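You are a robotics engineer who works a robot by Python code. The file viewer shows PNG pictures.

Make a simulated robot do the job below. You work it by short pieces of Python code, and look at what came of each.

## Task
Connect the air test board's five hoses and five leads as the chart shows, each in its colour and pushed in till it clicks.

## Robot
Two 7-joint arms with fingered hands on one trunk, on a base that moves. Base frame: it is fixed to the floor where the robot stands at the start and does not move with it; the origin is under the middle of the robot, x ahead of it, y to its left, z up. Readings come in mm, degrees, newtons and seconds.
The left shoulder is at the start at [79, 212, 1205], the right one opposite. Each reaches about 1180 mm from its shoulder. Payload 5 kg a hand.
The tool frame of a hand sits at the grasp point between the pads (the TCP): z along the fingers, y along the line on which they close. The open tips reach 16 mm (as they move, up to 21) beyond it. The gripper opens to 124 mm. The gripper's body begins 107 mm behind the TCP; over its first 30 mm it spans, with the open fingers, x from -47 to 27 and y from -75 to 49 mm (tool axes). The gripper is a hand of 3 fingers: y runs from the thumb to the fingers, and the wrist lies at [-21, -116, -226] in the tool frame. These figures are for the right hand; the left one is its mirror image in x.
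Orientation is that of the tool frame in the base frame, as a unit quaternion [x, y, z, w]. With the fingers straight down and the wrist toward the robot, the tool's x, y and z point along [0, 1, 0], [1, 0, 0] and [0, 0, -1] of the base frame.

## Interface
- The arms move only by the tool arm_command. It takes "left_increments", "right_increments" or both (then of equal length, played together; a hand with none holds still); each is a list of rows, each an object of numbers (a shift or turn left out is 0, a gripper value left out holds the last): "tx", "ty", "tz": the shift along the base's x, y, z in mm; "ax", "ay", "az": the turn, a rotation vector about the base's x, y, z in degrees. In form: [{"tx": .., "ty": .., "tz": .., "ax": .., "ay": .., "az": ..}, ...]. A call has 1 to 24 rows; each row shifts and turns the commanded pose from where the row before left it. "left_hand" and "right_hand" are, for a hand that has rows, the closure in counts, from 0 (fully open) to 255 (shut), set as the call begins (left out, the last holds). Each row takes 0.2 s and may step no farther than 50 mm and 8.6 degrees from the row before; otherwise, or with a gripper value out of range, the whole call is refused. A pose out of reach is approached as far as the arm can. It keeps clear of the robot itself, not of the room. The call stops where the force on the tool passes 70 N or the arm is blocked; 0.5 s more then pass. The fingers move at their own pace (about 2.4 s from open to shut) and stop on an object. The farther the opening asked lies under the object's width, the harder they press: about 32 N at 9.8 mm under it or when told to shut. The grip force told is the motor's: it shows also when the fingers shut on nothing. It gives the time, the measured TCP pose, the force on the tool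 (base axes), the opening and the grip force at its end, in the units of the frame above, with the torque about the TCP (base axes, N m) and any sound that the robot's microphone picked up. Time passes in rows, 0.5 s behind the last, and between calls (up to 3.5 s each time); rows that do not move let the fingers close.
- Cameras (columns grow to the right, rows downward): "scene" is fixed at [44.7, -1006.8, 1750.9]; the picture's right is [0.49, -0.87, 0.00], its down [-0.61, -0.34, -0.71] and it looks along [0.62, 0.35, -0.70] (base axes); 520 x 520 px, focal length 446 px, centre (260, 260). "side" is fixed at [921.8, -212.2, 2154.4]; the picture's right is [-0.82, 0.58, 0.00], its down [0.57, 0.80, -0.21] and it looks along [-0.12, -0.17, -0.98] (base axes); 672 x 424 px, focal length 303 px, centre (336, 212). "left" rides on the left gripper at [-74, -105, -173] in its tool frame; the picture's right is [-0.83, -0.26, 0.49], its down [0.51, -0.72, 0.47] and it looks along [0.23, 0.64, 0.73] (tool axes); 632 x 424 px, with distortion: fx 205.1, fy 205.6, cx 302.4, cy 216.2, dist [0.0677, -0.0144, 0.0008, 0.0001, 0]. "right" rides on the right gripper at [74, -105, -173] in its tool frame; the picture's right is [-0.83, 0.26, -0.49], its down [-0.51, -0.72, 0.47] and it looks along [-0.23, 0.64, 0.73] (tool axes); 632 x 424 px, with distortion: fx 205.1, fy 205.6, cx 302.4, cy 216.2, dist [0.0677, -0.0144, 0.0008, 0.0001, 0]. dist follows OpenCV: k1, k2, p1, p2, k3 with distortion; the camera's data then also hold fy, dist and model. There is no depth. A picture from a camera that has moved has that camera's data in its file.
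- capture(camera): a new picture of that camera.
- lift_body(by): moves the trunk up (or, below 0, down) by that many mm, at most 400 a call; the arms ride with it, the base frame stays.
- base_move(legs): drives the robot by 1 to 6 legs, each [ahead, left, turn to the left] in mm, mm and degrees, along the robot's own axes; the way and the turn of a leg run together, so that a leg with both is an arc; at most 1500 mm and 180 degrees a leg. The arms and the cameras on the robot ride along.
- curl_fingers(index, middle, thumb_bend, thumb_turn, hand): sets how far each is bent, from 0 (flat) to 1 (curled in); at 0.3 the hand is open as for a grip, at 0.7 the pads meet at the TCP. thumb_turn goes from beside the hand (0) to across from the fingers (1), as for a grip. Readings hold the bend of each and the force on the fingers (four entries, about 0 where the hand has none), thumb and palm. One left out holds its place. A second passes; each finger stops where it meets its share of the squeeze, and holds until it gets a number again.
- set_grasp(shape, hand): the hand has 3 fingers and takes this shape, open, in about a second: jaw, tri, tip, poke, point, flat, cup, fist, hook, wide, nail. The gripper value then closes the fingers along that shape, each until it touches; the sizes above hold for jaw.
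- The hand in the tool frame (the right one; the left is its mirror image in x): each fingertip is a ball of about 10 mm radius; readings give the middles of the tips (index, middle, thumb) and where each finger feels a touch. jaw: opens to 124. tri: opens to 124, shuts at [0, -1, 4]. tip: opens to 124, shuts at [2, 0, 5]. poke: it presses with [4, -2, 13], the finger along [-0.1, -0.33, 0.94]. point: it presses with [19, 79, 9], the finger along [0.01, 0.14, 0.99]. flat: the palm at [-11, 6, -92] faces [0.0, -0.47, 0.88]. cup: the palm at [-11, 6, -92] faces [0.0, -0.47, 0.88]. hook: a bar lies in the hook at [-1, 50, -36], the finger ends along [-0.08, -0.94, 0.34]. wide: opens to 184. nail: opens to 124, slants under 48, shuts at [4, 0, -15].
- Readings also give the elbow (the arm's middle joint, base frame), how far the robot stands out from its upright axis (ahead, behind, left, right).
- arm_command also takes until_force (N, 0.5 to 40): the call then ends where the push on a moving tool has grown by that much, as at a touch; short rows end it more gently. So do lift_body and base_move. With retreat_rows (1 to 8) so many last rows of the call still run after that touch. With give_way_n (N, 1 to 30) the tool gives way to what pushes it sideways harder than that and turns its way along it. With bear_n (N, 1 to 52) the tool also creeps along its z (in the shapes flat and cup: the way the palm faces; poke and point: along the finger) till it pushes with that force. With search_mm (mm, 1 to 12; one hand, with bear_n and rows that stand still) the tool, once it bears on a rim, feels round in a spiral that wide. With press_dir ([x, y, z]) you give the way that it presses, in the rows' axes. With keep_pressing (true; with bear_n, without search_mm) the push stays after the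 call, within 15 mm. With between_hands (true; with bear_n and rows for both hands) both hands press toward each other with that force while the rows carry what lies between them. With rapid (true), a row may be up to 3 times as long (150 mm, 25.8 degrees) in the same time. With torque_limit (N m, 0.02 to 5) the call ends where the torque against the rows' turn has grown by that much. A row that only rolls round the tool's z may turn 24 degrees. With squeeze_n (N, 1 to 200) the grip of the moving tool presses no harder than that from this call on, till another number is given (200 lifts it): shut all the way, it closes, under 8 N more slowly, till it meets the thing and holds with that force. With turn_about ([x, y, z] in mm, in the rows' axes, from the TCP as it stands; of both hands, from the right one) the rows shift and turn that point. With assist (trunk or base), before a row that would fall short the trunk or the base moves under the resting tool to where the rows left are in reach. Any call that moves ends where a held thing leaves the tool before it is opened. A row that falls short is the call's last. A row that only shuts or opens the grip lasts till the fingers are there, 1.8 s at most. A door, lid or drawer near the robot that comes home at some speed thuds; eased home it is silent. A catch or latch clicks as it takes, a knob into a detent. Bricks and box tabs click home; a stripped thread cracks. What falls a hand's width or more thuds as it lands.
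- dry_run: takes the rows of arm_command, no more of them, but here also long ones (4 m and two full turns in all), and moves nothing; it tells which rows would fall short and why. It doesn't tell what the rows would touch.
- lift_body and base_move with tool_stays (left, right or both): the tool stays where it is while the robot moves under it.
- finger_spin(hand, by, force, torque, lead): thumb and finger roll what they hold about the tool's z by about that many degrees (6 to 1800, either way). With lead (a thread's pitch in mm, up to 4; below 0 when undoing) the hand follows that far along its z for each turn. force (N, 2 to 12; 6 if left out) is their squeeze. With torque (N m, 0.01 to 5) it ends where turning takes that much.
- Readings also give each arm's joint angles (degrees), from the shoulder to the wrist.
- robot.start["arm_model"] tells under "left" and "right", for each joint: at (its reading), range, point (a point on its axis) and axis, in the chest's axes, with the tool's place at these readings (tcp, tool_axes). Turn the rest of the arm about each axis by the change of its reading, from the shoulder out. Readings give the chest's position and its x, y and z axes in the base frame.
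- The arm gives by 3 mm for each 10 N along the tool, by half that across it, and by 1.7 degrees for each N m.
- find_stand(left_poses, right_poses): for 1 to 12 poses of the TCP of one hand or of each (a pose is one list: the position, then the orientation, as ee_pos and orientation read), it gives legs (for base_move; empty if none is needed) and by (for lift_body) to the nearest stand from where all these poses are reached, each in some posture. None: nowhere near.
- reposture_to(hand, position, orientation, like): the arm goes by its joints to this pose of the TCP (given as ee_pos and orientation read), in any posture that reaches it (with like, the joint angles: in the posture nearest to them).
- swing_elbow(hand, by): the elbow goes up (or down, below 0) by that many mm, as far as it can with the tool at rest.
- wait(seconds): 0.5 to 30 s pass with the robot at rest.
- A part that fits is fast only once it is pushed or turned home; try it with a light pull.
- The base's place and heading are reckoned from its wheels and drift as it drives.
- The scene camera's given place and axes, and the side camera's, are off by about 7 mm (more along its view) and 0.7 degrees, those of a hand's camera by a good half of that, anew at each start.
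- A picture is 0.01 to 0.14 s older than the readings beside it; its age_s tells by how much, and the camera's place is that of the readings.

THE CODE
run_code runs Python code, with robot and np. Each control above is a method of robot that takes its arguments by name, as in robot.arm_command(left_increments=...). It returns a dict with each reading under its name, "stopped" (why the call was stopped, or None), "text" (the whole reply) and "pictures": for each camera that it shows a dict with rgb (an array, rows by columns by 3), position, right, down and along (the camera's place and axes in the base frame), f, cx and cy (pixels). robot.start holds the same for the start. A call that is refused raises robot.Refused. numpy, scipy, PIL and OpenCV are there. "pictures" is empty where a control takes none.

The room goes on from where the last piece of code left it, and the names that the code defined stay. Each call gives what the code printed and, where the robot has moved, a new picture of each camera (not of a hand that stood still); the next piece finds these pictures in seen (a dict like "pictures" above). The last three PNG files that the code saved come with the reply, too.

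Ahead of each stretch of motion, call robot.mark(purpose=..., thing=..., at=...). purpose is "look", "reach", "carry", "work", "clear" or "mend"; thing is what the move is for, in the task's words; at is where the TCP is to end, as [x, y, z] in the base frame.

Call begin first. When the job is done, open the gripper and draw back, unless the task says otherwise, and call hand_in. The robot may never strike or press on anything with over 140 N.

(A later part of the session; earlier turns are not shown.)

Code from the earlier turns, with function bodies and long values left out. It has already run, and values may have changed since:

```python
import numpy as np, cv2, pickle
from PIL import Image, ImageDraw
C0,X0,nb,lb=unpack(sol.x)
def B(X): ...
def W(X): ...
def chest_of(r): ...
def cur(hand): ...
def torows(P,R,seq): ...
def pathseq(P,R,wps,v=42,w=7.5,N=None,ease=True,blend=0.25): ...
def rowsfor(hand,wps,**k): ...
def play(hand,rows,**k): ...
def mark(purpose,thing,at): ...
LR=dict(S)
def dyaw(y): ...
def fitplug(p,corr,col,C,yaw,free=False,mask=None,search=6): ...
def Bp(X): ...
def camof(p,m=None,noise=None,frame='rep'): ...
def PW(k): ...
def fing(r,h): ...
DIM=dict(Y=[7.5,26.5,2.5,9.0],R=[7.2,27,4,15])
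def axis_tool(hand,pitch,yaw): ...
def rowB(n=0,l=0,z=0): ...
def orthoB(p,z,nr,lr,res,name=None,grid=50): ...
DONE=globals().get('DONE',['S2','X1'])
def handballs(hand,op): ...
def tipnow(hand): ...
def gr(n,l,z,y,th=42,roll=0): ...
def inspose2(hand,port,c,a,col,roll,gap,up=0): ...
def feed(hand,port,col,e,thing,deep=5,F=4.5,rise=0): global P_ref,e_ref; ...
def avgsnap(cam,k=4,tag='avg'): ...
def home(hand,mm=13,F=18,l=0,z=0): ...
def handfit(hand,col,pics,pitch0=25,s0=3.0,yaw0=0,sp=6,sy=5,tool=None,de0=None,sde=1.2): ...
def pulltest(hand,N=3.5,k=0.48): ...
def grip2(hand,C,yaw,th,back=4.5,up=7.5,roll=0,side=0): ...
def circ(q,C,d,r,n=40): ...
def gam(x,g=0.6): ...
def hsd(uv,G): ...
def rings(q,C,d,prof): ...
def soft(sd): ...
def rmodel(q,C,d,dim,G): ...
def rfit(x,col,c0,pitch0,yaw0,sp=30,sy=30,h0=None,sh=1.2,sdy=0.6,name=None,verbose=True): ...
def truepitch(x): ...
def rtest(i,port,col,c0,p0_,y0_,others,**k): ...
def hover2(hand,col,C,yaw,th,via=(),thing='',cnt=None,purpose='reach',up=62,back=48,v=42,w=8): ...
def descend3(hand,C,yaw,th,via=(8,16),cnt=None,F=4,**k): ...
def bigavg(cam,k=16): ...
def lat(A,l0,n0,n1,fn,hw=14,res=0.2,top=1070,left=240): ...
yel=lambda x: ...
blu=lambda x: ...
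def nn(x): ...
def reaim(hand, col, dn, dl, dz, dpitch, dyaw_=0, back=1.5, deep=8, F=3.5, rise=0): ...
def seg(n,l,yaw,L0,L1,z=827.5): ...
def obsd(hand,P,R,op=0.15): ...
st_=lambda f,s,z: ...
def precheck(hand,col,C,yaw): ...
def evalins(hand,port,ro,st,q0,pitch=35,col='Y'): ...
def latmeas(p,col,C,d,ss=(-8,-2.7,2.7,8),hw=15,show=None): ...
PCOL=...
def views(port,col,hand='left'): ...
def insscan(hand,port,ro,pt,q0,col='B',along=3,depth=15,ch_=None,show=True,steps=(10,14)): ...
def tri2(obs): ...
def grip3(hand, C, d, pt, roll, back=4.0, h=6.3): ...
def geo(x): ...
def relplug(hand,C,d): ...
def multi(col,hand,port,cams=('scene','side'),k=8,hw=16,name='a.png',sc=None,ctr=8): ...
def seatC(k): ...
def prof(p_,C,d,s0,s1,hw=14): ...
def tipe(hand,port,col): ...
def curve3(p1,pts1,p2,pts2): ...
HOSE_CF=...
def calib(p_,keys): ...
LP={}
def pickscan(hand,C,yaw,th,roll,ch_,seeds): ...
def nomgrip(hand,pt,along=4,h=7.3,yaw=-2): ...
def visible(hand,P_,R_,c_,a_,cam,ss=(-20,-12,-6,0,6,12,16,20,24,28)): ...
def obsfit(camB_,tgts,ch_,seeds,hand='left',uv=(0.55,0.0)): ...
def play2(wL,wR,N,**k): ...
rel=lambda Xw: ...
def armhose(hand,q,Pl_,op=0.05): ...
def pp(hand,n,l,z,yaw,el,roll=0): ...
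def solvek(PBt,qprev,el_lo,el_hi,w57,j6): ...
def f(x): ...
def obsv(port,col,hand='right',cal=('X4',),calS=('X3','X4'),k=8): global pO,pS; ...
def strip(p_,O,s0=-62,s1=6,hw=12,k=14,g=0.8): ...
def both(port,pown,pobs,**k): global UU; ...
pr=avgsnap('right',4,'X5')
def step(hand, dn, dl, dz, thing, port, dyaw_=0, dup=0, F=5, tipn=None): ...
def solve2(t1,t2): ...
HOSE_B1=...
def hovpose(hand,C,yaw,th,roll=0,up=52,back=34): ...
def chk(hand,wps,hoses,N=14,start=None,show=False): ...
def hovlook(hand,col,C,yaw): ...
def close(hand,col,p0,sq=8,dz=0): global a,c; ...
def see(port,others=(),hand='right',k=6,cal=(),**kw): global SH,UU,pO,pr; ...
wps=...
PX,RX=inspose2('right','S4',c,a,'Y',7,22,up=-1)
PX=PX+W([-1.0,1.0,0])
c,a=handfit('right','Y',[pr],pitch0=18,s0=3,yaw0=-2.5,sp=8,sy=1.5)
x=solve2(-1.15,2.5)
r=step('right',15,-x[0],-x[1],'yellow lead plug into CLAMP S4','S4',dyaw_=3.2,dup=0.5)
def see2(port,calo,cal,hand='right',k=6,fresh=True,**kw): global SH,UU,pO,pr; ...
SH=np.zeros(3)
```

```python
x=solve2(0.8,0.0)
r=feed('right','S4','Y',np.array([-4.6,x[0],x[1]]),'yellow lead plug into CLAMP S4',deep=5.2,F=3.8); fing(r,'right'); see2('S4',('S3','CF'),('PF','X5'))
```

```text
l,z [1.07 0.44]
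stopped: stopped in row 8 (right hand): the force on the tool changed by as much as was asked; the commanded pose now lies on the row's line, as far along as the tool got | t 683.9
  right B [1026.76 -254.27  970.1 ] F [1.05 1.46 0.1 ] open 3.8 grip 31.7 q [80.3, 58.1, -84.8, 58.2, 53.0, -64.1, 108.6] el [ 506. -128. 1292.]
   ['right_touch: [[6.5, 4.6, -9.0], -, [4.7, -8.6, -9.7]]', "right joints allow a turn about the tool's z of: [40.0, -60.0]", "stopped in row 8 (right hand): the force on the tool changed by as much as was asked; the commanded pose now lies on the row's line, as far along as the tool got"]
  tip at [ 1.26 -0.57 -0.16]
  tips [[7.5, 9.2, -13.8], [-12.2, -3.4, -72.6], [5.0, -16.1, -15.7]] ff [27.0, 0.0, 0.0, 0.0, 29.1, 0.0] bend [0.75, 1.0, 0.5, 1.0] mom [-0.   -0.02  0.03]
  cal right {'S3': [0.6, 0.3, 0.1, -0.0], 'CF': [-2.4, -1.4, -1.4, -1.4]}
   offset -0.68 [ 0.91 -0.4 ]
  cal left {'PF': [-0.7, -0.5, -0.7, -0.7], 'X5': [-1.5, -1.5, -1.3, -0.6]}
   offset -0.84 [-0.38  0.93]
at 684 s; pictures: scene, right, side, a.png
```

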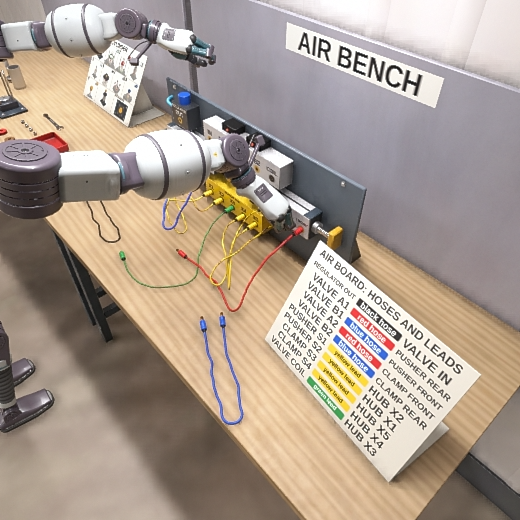

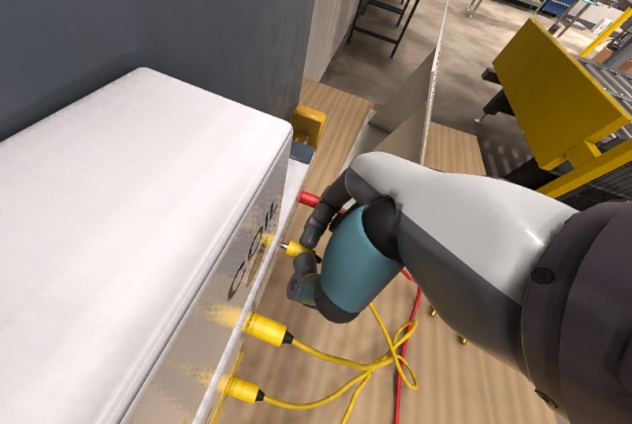

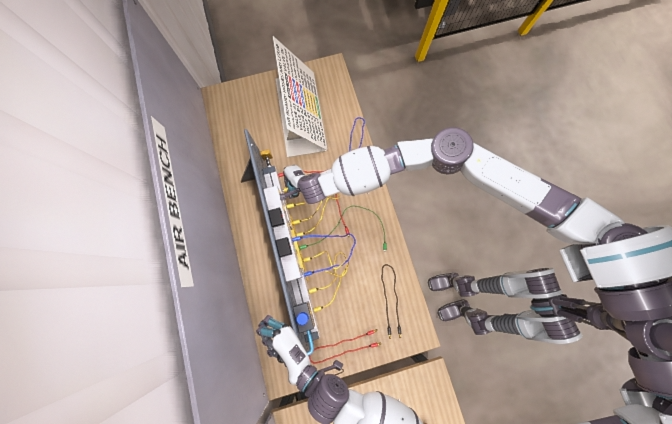

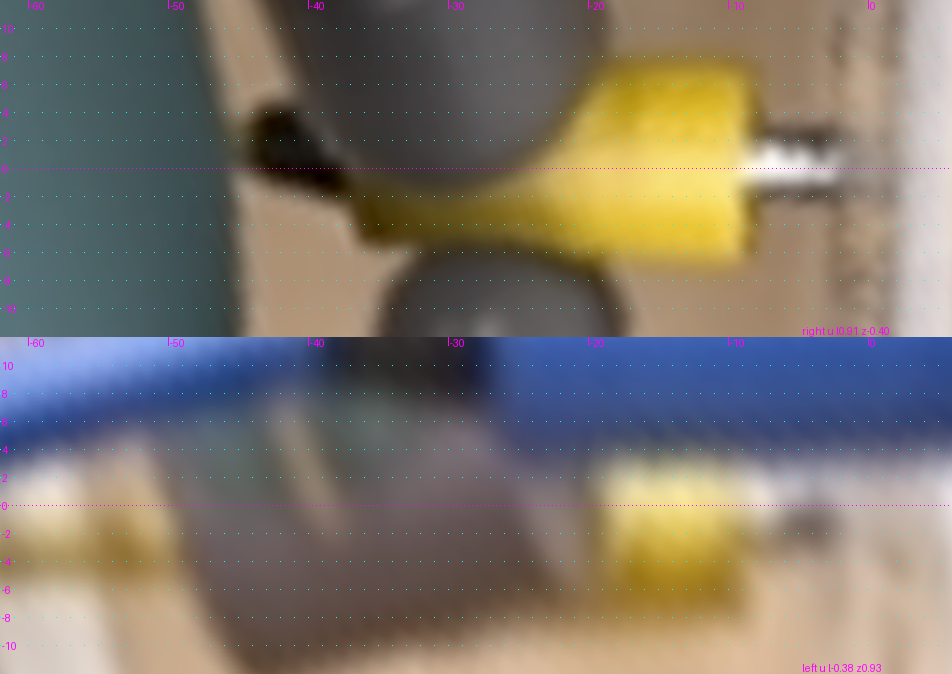

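```python
ok=home('right',13.2,17,l=0.3,z=0.3); print(ok); see2('S4',(),('PF','X5'))
```

```text
stopped: stopped in row 11 (right hand): the force on the tool changed by as much as was asked; the commanded pose now lies on the row's line, as far along as the tool got | t 686.5
  right B [1031.8  -253.76  970.1 ] F [-5.12  0.53  1.9 ] open 3.0 grip 31.9 q [80.2, 57.4, -84.3, 57.0, 52.9, -64.0, 107.9] el [ 508. -125. 1294.]
   ['right_touch: [[3.5, 4.7, -8.3], -, [3.1, -9.2, -8.1]]', "right joints allow a turn about the tool's z of: [40.0, -60.0]", "stopped in row 11 (right hand): the force on the tool changed by as much as was asked; the commanded pose now lies on the row's line, as far along as the tool got"]
  tip at [ 6.3  -0.06 -0.16]
  tips [[7.5, 9.2, -13.8], [-12.6, -2.3, -71.1], [2.6, -15.8, -16.2]] ff [27.0, 0.1, 0.0, 0.0, 30.3, 0.1] bend [0.75, 1.0, 0.5, 1.0] mom [ 0.02 -0.05 -0.02]
False
   offset 0.00 [ 0.91 -0.41]
  cal left {'PF': [-0.0, -0.0, -0.0, -0.2], 'X5': [-0.3, -0.7, -0.5, -0.1]}
   offset -0.20 [-0.38  0.93]
at 687 s; pictures: scene, right, side, a.png
```

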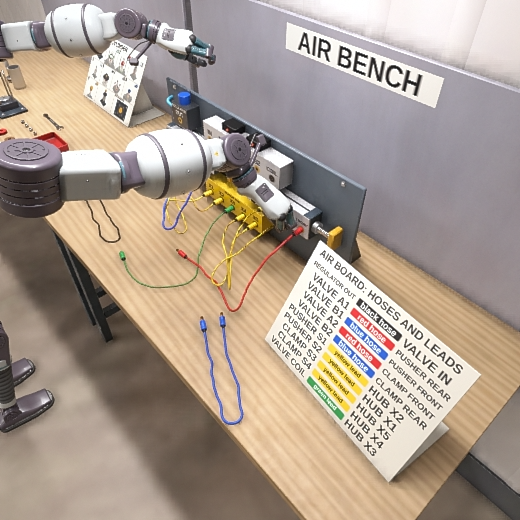

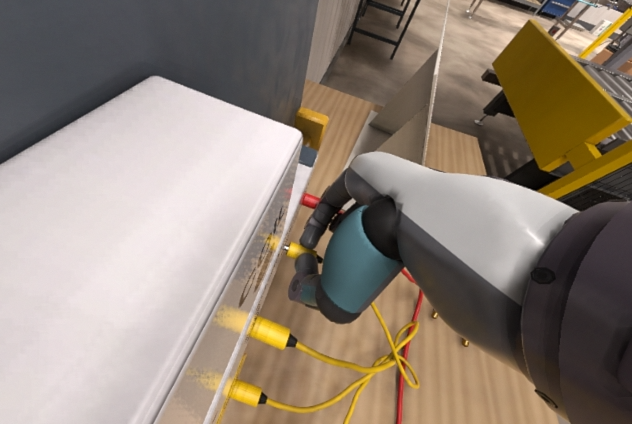

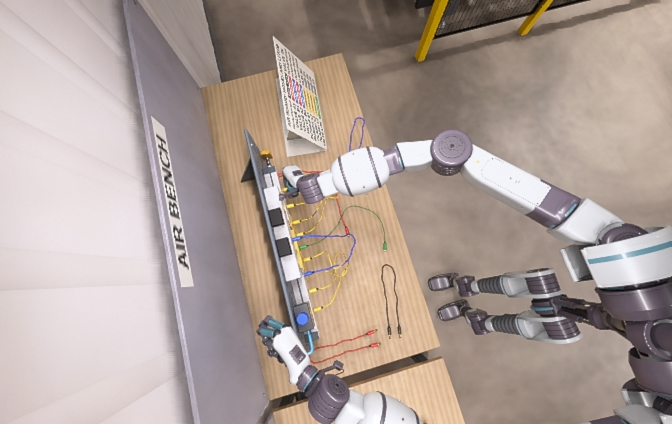

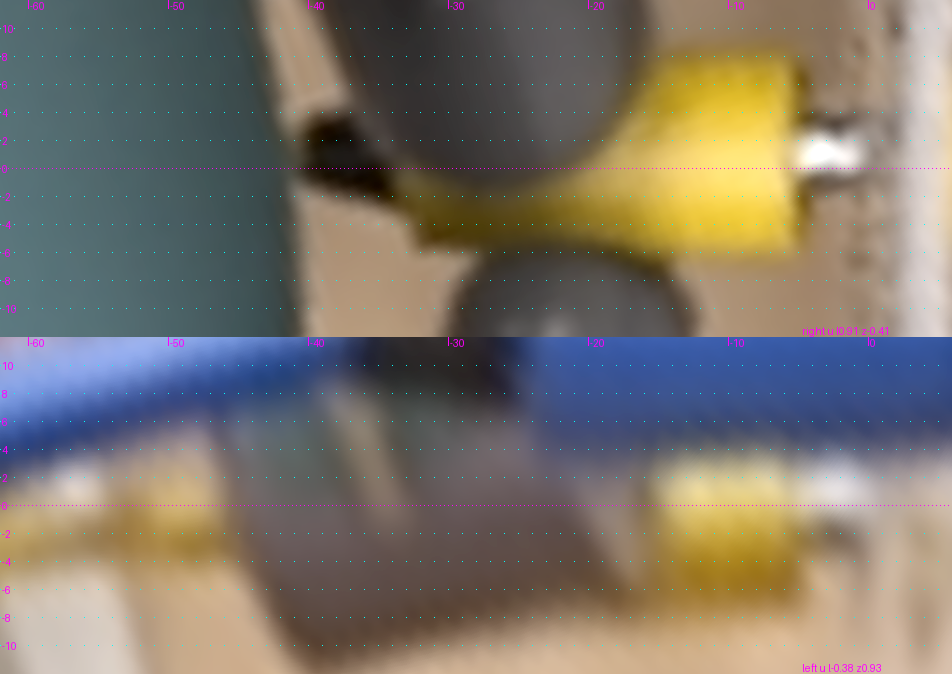

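```python
ok=home('right',10.8,19,l=0.6,z=0.4); print(ok); see2('S4',(),('PF','X5'))
```

```text
stopped: None | t 688.6
  right B [1035.31 -256.28  972.  ] F [-19.4    2.41   0.9 ] open 2.7 grip 32.3 q [80.3, 56.2, -84.0, 55.0, 52.9, -64.0, 107.1] el [ 519. -119. 1291.]
   ['right_touch: [[3.4, 3.5, -7.5], -, [-0.2, -8.4, -8.0]]', "right joints allow a turn about the tool's z of: [40.0, -60.0]"]
  tip at [ 9.81 -2.58  1.74]
  tips [[7.5, 9.2, -13.8], [-12.6, -2.3, -71.1], [-1.7, -15.8, -15.6]] ff [27.3, 0.0, 0.0, 0.0, 32.5, 0.0] bend [0.75, 1.0, 0.5, 1.0] mom [-0.01 -0.21  0.01]
False
   offset 0.00 [ 0.92 -0.39]
  cal left {'PF': [2.2, 2.1, 1.9, 1.7], 'X5': [1.8, 1.5, 1.5, 2.0]}
   offset 1.76 [-0.38  0.93]
at 689 s; pictures: scene, right, side, a.png
```

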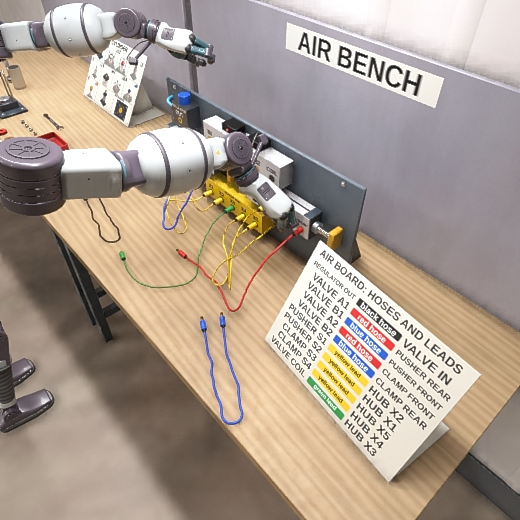

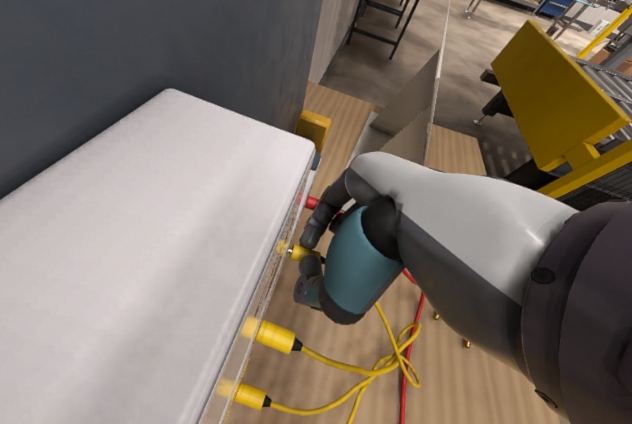

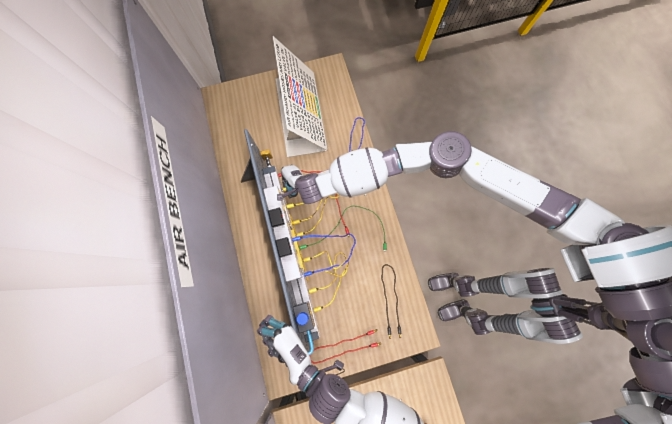

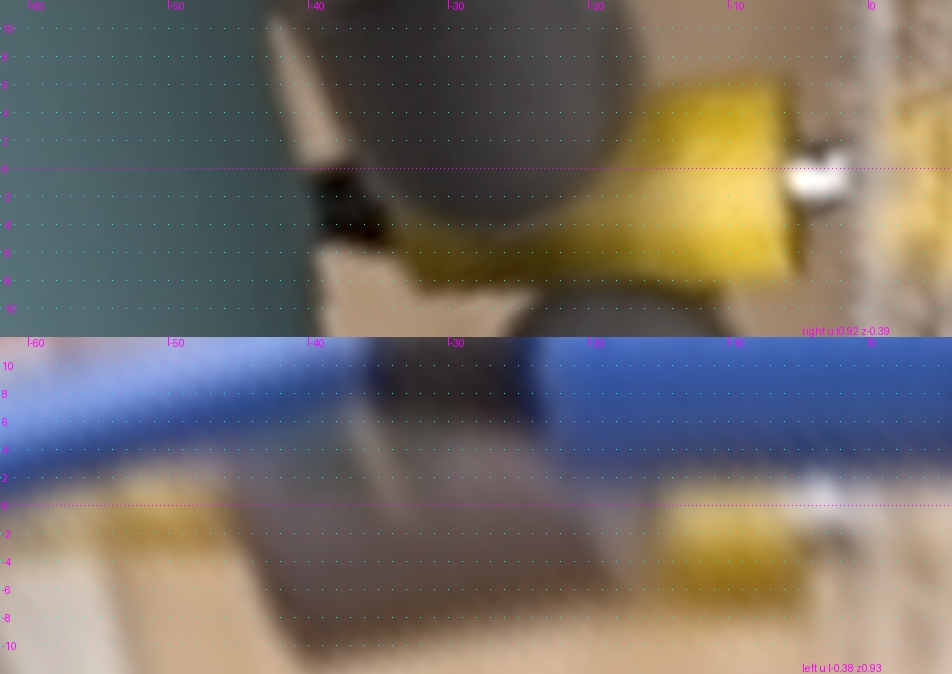

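```python
r=play('right',[rowB(0.1,1.2,-0.15)]*3+[rowB(1.0)]*4,until_force=9); fing(r,'right'); print(tipnow('right')); see2('S4',(),('PF','X5'))
```

```text
stopped: None | t 690.4
  right B [1037.37 -255.51  973.2 ] F [-23.81  -2.89   3.4 ] open 2.8 grip 32.2 q [80.3, 55.8, -83.8, 54.5, 52.8, -64.1, 107.1] el [ 521. -115. 1286.]
   ['right_touch: [[3.6, 3.6, -7.8], -, [-0.5, -9.2, -8.6]]', "right joints allow a turn about the tool's z of: [40.0, -60.0]"]
  tips [[7.5, 9.2, -13.8], [-12.6, -2.3, -71.1], [-2.1, -15.8, -17.0]] ff [30.9, 0.1, 0.0, 0.0, 32.4, 0.0] bend [0.75, 1.0, 0.5, 1.0] mom [ 0.04 -0.23 -0.09]
[11.87 -1.8   2.94]
   offset 0.00 [ 0.92 -0.39]
  cal left {'PF': [1.7, 1.7, 1.5, 1.4], 'X5': [1.5, 1.2, 1.3, 1.7]}
   offset 1.48 [-0.38  0.93]
at 690 s; pictures: scene, side, a.png
```

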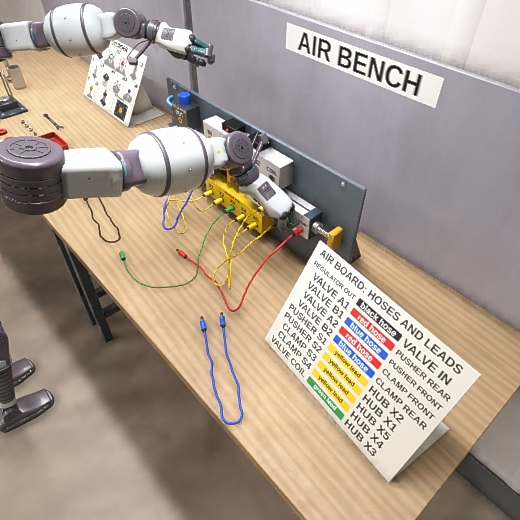

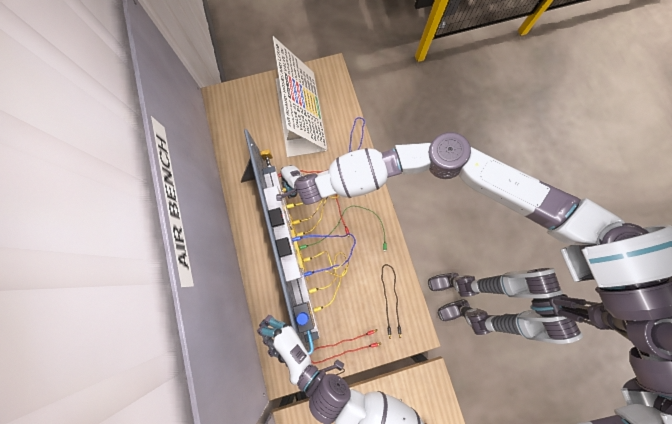

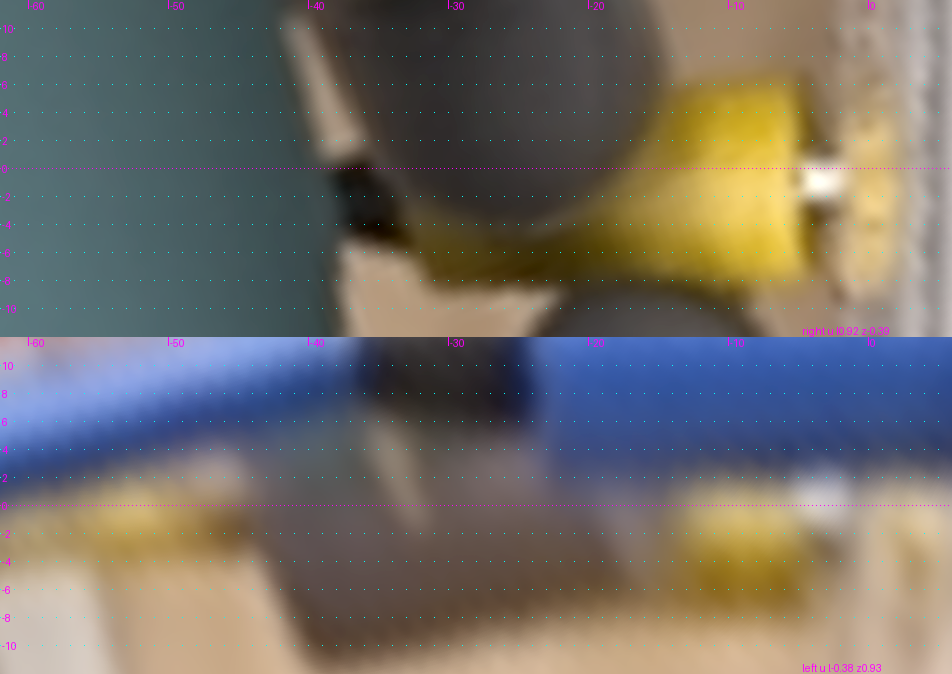

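```python
r=play('right',[rowB(0.1,1.1,0.1)]*3+[rowB(0.8)]*3,until_force=9); fing(r,'right'); print(tipnow('right')); see2('S4',(),('PF','X5'))
```

```text
stopped: stopped in row 6 (right hand): the force on the tool changed by as much as was asked; the commanded pose now lies on the row's line, as far along as the tool got | t 692.4
  right B [1038.27 -255.06  974.  ] F [-9.21  0.05  3.5 ] open 2.9 grip 32.5 q [80.2, 55.9, -83.5, 54.7, 52.4, -64.5, 107.6] el [ 524. -115. 1291.]
   ['right_touch: [[3.9, 4.2, -8.3], -, [-0.6, -9.5, -9.0]]', "right joints allow a turn about the tool's z of: [40.0, -60.0]", 'heard: snap', "stopped in row 6 (right hand): the force on the tool changed by as much as was asked; the commanded pose now lies on the row's line, as far along as the tool got"]
  tips [[7.5, 9.2, -13.8], [-12.6, -2.3, -71.1], [-0.8, -16.5, -15.7]] ff [29.5, 0.0, 0.0, 0.0, 33.0, 0.1] bend [0.75, 1.0, 0.5, 1.0] mom [ 0.04 -0.04 -0.06]
[12.77 -1.36  3.74]
   offset 0.00 [ 0.92 -0.39]
  cal left {'PF': [2.0, 2.0, 1.8, 1.7], 'X5': [1.7, 1.5, 1.7, 1.9]}
   offset 1.76 [-0.38  0.93]
at 692 s; pictures: scene, side, a.png
```

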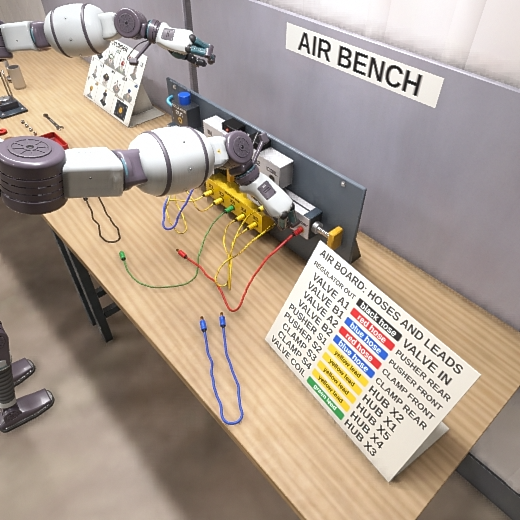

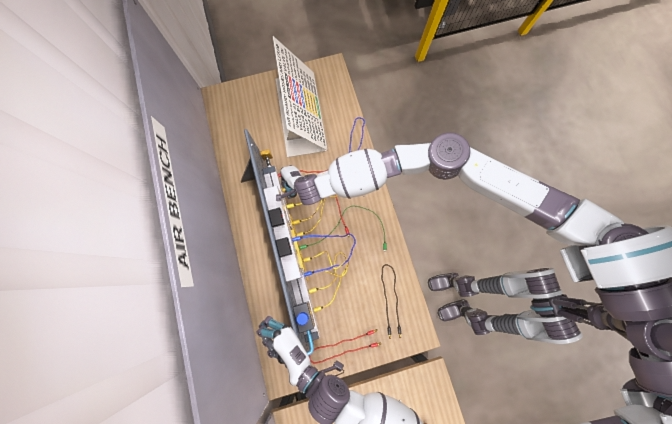

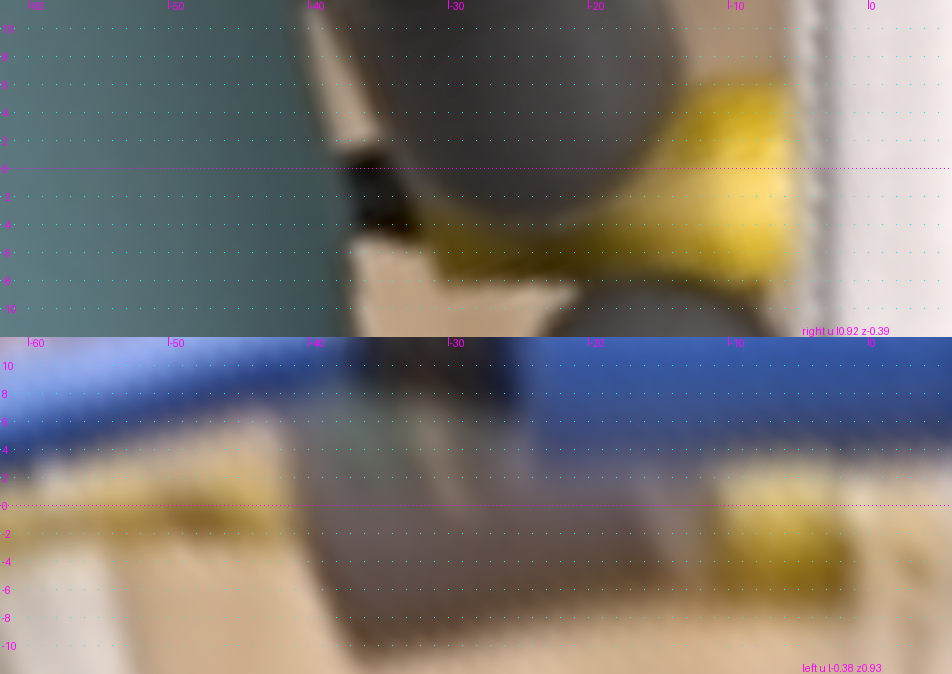

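```python
ok=pulltest('right',k=0.55)
if ok: DONE.append('S4')
ch=chest_of(LR); pS=bigavg('side',8); pC=bigavg('scene',6)
orthoB(pS,827.5,(560,1120),(-720,180),1.0,'a.png')
for k in ('B2a','B2b'):
    C_,y_,s=fitplug(camof(pC),None,'B',*LP[k],search=10); print(k,Bp(C_),y_,s); LP[k]=(C_,y_)
C_,y_=LP['B2a']; Cb,yb=LP['B2b']
OBS={'B2b':(np.array([Bp(Cb)+14*B(dyaw(yb)),Bp(Cb)-14*B(dyaw(yb))]),7.2),'red':(HOSE_CF,3.0)}
for th in (22,28):
    for ro in (6,10,13):
        Pg,Rg=grip2('right',C_,y_,th,back=5,up=6.2,roll=ro,side=-0.5); o,tb=obsd('right',Pg,Rg,0.42); print(th,ro,[(k,float(v),n_) for k,v,n_ in o],tb)
n_,X,rad=handballs('right',0.42); print(X[0],X[[i for i,k in enumerate(n_) if k=='thumb'][0]])
```

```text
stopped: None | t 694.1
  right B [1036.38 -255.13  972.3 ] F [ 5.55 -2.82  2.2 ] open 2.5 grip 32.1 q [80.0, 56.5, -83.3, 55.8, 52.3, -64.7, 108.0] el [ 515. -121. 1289.]
   ['right_touch: [[3.0, 3.8, -9.7], -, [-2.1, -9.0, -7.8]]', "right joints allow a turn about the tool's z of: [40.0, -60.0]"]
  PULL held 5.552937314995297
B2a [ 768.09 -345.26  827.5 ] 56.79373939658028 0.9221360060100084
B2b [ 722.86 -322.31  827.5 ] 61.85920263019445 0.9532682296736404
22 6 [('B2b', 1.1, 'thumb'), ('red', 16.9, 'index')] 2.2
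22 10 [('B2b', 4.2, 'thumb'), ('red', 17.9, 'index')] 1.0
22 13 [('B2b', 6.5, 'thumb'), ('red', 18.8, 'index')] -0.2
28 6 [('B2b', 0.4, 'thumb'), ('red', 18.0, 'index')] 2.4
28 10 [('B2b', 3.5, 'thumb'), ('red', 18.9, 'index')] 1.2
28 13 [('B2b', 5.8, 'thumb'), ('red', 19.8, 'index')] -0.1
[  6.    16.04 -13.5 ] [  3.   -20.36 -16.  ]
at 694 s; pictures: scene, side, a.png
```

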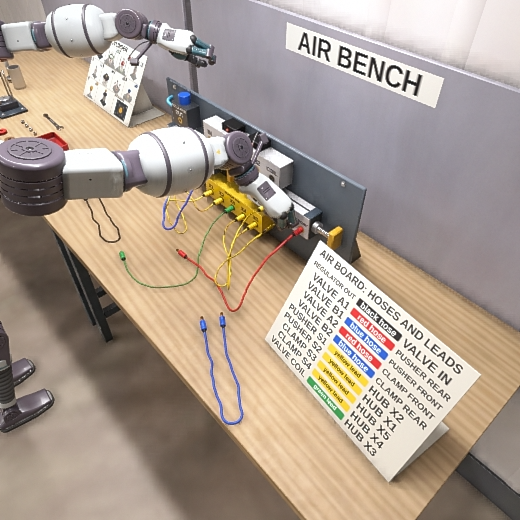

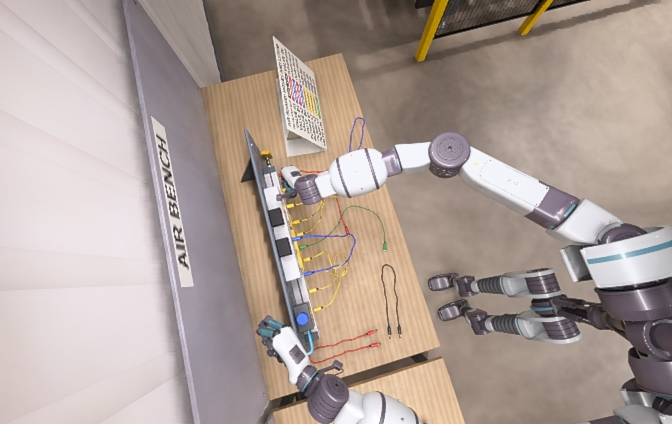

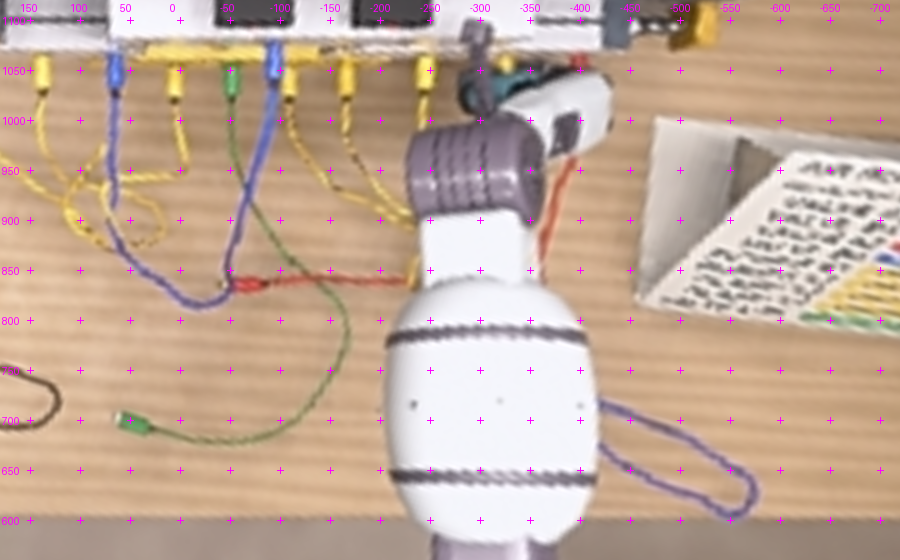

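```python
P,R=cur('right'); out_=[(P-R[:,2]*22-nb*10,R),(P-R[:,2]*42-nb*55,R)]
Hv,Gp=hovpose('right',C_,y_,25,roll=10,up=52,back=26)
via=[gr(830,-315,1000,35,22,9)]
o=chk('right',out_+via+[Hv,Gp],[HOSE_B1,HOSE_CF],N=14,show=True)
```

```text
worst ((34, 'clamp', 'index'), array([1005., -280.,  994.]), array([ 81.,  61., -83.,  63.,  52., -67., 110.]), np.float64(0.0), array([ 481., -166., 1301.]))
  end ((52, 'table', 'palm'), array([ 767., -346.,  817.]), array([ 57.,  79., -89.,  61., 142., -24., -10.]), np.float64(0.0), array([ 325., -227., 1293.])) max err 0.0
  hoses [(139, 'fore0'), (16, 'index')] margin 22 camarm (-17, 106) every row is in reach
    (34, 'clamp', 'index') [1005. -280.  994.] [ 81.  61. -83.  63.  52. -67. 110.] [ 481. -166. 1301.] [(139, 'fore0'), (31, 'index')]
    (65, 'clamp', 'index') [ 974. -283. 1007.] [ 81.  66. -83.  70.  52. -68. 111.] [ 447. -186. 1311.] [(164, 'fore0'), (49, 'index')]
    (94, 'clamp', 'index') [ 942. -288. 1010.] [ 80.  71. -83.  76.  53. -65. 108.] [ 408. -206. 1320.] [(180, 'thumb'), (58, 'index')]
    (106, 'chart', 'index') [ 919. -293. 1008.] [ 78.  75. -83.  79.  55. -60. 102.] [ 378. -218. 1327.] [(194, 'thumb'), (55, 'index')]
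    (103, 'chart', 'index') [ 896. -299. 1006.] [ 77.  79. -83.  81.  58. -54.  96.] [ 349. -227. 1334.] [(211, 'thumb'), (66, 'index')]
    (102, 'chart', 'index') [ 874. -304. 1004.] [ 76.  82. -84.  83.  63. -49.  88.] [ 323. -233. 1342.] [(214, 'thumb'), (68, 'index')]
    (104, 'chart', 'index') [ 851. -310. 1002.] [ 75.  85. -84.  83.  68. -44.  79.] [ 300. -238. 1349.] [(238, 'thumb'), (81, 'index')]
    (103, 'chart', 'index') [ 828. -318.  991.] [ 74.  87. -85.  83.  76. -38.  68.] [ 283. -240. 1354.] [(245, 'thumb'), (83, 'index')]
    (94, 'chart', 'index') [ 809. -329.  965.] [ 71.  88. -87.  80.  86. -33.  55.] [ 278. -241. 1353.] [(266, 'thumb'), (77, 'index')]
    (85, 'chart', 'index') [ 793. -340.  937.] [ 69.  87. -89.  76.  98. -29.  40.] [ 280. -240. 1348.] [(275, 'thumb'), (63, 'index')]
    (75, 'chart', 'index') [ 777. -352.  910.] [ 66.  86. -90.  72. 114. -26.  21.] [ 286. -239. 1341.] [(288, 'thumb'), (52, 'index')]
    (66, 'chart', 'index') [ 761. -361.  881.] [ 63.  85. -90.  67. 130. -27.   2.] [ 295. -237. 1329.] [(313, 'thumb'), (54, 'index')]
    (59, 'chart', 'index') [ 759. -359.  848.] [ 59.  82. -89.  63. 139. -26.  -8.] [ 310. -233. 1311.] [(315, 'thumb'), (33, 'index')]
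    (52, 'table', 'palm') [ 767. -346.  817.] [ 57.  79. -89.  61. 142. -24. -10.] [ 325. -227. 1293.] [(302, 'cam'), (16, 'index')]
at 694 s; pictures: scene, side
```

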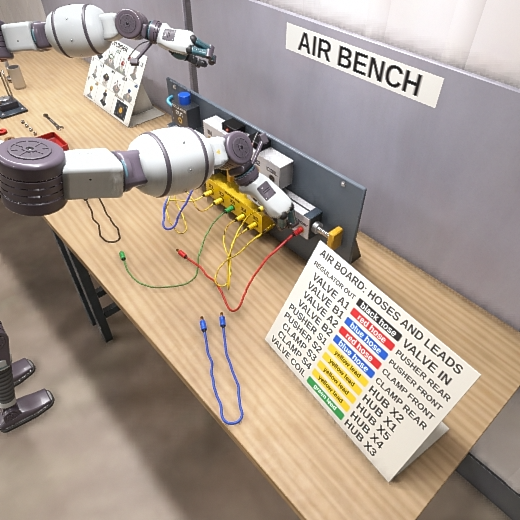

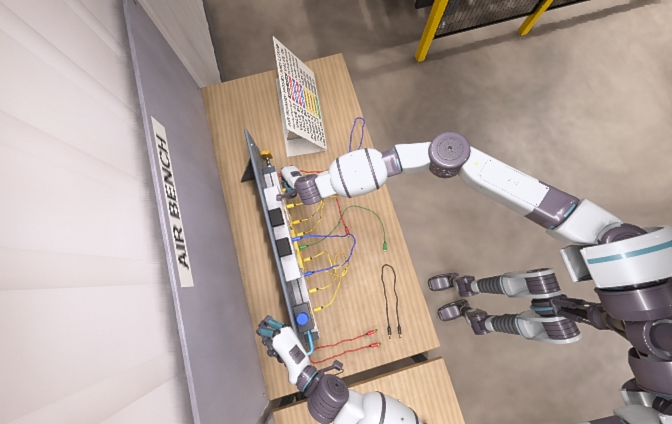

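```python
import inspect
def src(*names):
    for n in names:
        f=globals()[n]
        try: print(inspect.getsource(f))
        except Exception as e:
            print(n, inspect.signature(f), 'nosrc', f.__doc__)
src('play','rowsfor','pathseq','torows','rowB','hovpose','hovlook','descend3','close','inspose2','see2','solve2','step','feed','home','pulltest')
print(DONE); print(LP)
```

```text
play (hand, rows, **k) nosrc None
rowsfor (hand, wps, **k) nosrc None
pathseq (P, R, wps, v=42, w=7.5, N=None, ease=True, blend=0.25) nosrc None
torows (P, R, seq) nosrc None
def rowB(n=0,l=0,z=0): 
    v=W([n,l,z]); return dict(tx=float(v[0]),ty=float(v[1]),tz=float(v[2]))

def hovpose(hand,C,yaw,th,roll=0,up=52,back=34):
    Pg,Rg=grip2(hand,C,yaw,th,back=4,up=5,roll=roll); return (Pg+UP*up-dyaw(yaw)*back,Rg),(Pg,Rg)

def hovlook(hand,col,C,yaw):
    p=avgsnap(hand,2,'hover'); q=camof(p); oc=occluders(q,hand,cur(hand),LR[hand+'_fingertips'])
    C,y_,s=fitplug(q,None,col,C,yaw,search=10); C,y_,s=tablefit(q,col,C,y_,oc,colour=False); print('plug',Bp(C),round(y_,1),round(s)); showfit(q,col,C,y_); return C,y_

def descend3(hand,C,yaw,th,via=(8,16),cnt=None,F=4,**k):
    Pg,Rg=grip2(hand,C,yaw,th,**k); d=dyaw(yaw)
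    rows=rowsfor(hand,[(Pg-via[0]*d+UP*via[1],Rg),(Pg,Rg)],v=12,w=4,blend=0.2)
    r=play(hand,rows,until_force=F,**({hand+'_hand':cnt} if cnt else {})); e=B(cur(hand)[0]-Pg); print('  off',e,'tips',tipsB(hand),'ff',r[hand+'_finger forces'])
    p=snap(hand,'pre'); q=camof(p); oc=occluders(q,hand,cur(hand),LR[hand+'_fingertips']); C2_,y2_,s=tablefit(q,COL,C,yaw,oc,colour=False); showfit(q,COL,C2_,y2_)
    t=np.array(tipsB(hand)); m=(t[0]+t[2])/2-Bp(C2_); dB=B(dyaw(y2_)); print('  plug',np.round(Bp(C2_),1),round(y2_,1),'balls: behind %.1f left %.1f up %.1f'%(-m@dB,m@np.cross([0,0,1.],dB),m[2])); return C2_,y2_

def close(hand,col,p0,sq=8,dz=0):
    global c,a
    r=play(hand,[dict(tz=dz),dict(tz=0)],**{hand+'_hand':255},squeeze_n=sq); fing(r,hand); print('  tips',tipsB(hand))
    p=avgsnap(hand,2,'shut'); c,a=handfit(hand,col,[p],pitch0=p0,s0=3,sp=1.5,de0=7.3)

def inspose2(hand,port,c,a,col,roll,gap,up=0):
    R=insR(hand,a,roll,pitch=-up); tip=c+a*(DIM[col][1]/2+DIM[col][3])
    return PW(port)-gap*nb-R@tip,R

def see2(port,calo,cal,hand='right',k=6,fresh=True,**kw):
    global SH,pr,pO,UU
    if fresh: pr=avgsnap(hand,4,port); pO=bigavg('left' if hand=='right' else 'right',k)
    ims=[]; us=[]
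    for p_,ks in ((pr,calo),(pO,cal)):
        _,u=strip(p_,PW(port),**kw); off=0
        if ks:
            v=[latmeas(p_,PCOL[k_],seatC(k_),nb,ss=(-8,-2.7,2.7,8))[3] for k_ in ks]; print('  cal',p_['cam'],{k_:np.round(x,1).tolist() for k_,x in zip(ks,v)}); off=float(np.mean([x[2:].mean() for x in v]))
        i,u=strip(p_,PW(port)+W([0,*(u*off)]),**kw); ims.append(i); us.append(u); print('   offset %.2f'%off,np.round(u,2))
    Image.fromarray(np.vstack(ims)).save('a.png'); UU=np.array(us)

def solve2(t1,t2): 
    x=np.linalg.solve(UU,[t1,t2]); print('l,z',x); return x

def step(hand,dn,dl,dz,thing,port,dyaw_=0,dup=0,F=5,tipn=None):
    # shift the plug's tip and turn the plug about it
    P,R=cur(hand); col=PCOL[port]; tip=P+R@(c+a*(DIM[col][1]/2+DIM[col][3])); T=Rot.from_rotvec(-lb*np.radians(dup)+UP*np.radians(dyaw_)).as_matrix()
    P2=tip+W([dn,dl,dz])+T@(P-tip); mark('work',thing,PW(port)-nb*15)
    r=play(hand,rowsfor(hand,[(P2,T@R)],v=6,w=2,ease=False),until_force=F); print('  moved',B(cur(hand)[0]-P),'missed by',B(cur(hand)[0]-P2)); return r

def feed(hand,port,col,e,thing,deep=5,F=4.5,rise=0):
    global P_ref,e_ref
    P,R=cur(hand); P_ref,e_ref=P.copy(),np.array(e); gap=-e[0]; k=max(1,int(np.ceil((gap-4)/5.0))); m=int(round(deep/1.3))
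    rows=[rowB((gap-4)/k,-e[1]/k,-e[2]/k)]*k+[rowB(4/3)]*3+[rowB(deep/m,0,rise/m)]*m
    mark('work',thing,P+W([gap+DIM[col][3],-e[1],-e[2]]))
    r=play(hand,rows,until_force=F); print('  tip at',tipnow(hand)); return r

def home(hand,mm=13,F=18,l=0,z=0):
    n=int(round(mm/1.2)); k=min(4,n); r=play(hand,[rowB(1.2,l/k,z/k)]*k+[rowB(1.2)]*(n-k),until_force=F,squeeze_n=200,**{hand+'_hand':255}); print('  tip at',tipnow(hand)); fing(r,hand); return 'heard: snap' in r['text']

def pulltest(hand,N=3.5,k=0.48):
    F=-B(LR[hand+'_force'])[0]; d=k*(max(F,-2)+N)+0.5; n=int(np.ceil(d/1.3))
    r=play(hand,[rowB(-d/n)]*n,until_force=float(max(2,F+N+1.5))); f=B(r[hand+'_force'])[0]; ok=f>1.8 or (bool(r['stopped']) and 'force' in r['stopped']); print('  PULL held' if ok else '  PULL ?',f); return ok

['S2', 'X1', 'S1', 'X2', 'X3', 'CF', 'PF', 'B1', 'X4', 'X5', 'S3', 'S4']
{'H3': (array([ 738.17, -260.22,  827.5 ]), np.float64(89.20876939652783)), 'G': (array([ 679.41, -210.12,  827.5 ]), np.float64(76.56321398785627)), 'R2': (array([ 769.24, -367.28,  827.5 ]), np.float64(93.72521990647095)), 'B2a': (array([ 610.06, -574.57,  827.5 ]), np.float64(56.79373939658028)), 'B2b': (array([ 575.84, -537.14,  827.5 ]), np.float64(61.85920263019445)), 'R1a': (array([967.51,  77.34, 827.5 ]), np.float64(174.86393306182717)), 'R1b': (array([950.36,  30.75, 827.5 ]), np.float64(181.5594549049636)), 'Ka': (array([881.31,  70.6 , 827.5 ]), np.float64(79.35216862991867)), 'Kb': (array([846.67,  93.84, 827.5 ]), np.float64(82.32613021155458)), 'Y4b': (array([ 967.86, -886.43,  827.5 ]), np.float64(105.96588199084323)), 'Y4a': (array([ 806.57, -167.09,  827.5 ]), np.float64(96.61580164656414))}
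at 694 s; pictures: none, as the robot has not moved
```

```python
P,R=cur('right'); print(Bp(P), [Bp(o[0]) for o in out_], Bp(via[0][0]), Bp(Hv[0]), Bp(Gp[0]))
mark('clear','yellow lead in S4',out_[-1][0])
r=play('right',[rowB(2),rowB(0)]+torows(P,R,pathseq(P,R,out_,v=16)),right_hand=216,until_force=12)
print(r['stopped'])
if not r['stopped']:
    mark('reach','blue hose plug (for CLAMP REAR)',Gp[0])
    r=play('right',rowsfor('right',via+[Hv],v=38,w=7))
    C_,y_=hovlook('right','B',*LP['B2a'])
```

```text
[1030.91 -278.03  972.3 ] [array([1013.96, -280.39,  993.04]), array([ 962.65, -282.54, 1011.89])] [ 830. -315. 1000.] [ 752.55 -368.13  869.12] [ 766.79 -346.38  817.12]
stopped: None | t 698.2
  right B [ 968.48 -258.72 1009.8 ] F [0.14 0.48 0.7 ] open 19.4 grip 0.1 q [80.7, 67.4, -83.4, 72.5, 51.8, -69.3, 112.1] el [ 443. -168. 1316.]
   ["right joints allow a turn about the tool's z of: [70.0, -70.0]"]
None
stopped: None | t 701.0
  right B [ 759.28 -345.62  870.7 ] F [-0.43 -0.27 -0.1 ] open 19.1 grip 0.0 q [56.0, 83.8, -83.6, 63.9, 136.1, -28.3, -5.9] el [ 302. -215. 1319.]
   ["right joints allow a turn about the tool's z of: [0.0, -50.0]"]
plug [ 767.76 -344.34  827.5 ] 57.0 515
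at 701 s; pictures: scene, right, side, a.png
```

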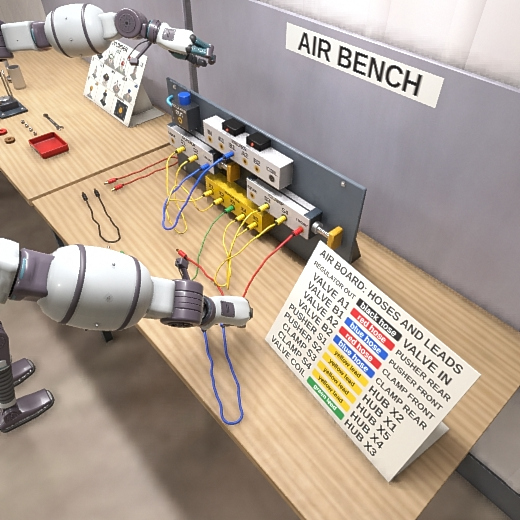

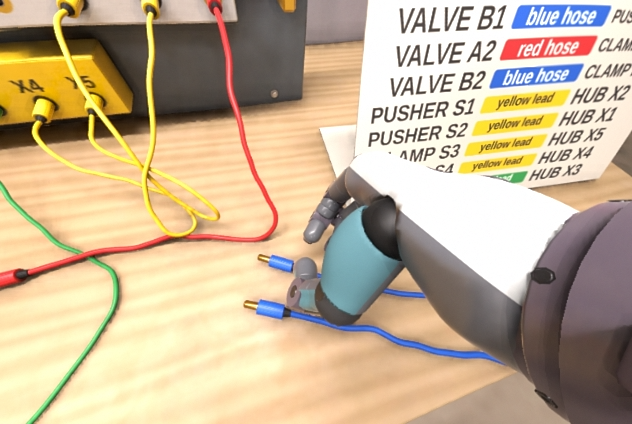

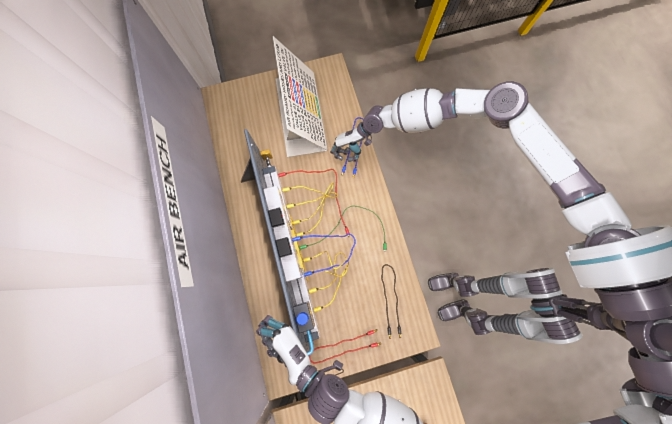

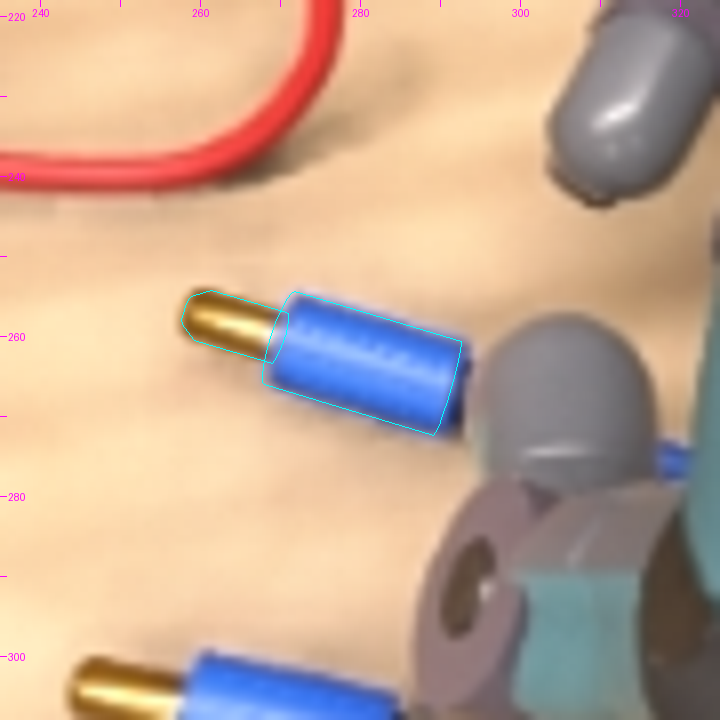

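```python
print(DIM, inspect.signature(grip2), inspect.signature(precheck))
COL='B'
C,y_=descend3('right',C_,y_,25,via=(4,16),back=5,up=6.3,roll=10,side=-0.5)
```

```text
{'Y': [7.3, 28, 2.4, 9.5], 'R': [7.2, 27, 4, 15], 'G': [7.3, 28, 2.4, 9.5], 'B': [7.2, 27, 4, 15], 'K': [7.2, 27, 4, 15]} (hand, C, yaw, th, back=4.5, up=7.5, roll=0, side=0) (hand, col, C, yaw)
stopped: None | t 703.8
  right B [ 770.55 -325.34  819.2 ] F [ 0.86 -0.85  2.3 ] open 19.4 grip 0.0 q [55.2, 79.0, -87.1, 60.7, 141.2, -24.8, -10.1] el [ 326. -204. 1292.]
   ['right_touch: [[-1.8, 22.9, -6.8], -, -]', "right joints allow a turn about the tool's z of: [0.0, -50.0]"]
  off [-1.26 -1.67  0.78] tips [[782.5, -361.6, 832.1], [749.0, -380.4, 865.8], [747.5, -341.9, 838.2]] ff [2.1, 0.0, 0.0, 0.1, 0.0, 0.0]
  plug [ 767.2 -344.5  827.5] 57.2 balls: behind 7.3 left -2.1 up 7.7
at 704 s; pictures: scene, right, side, a.png
```

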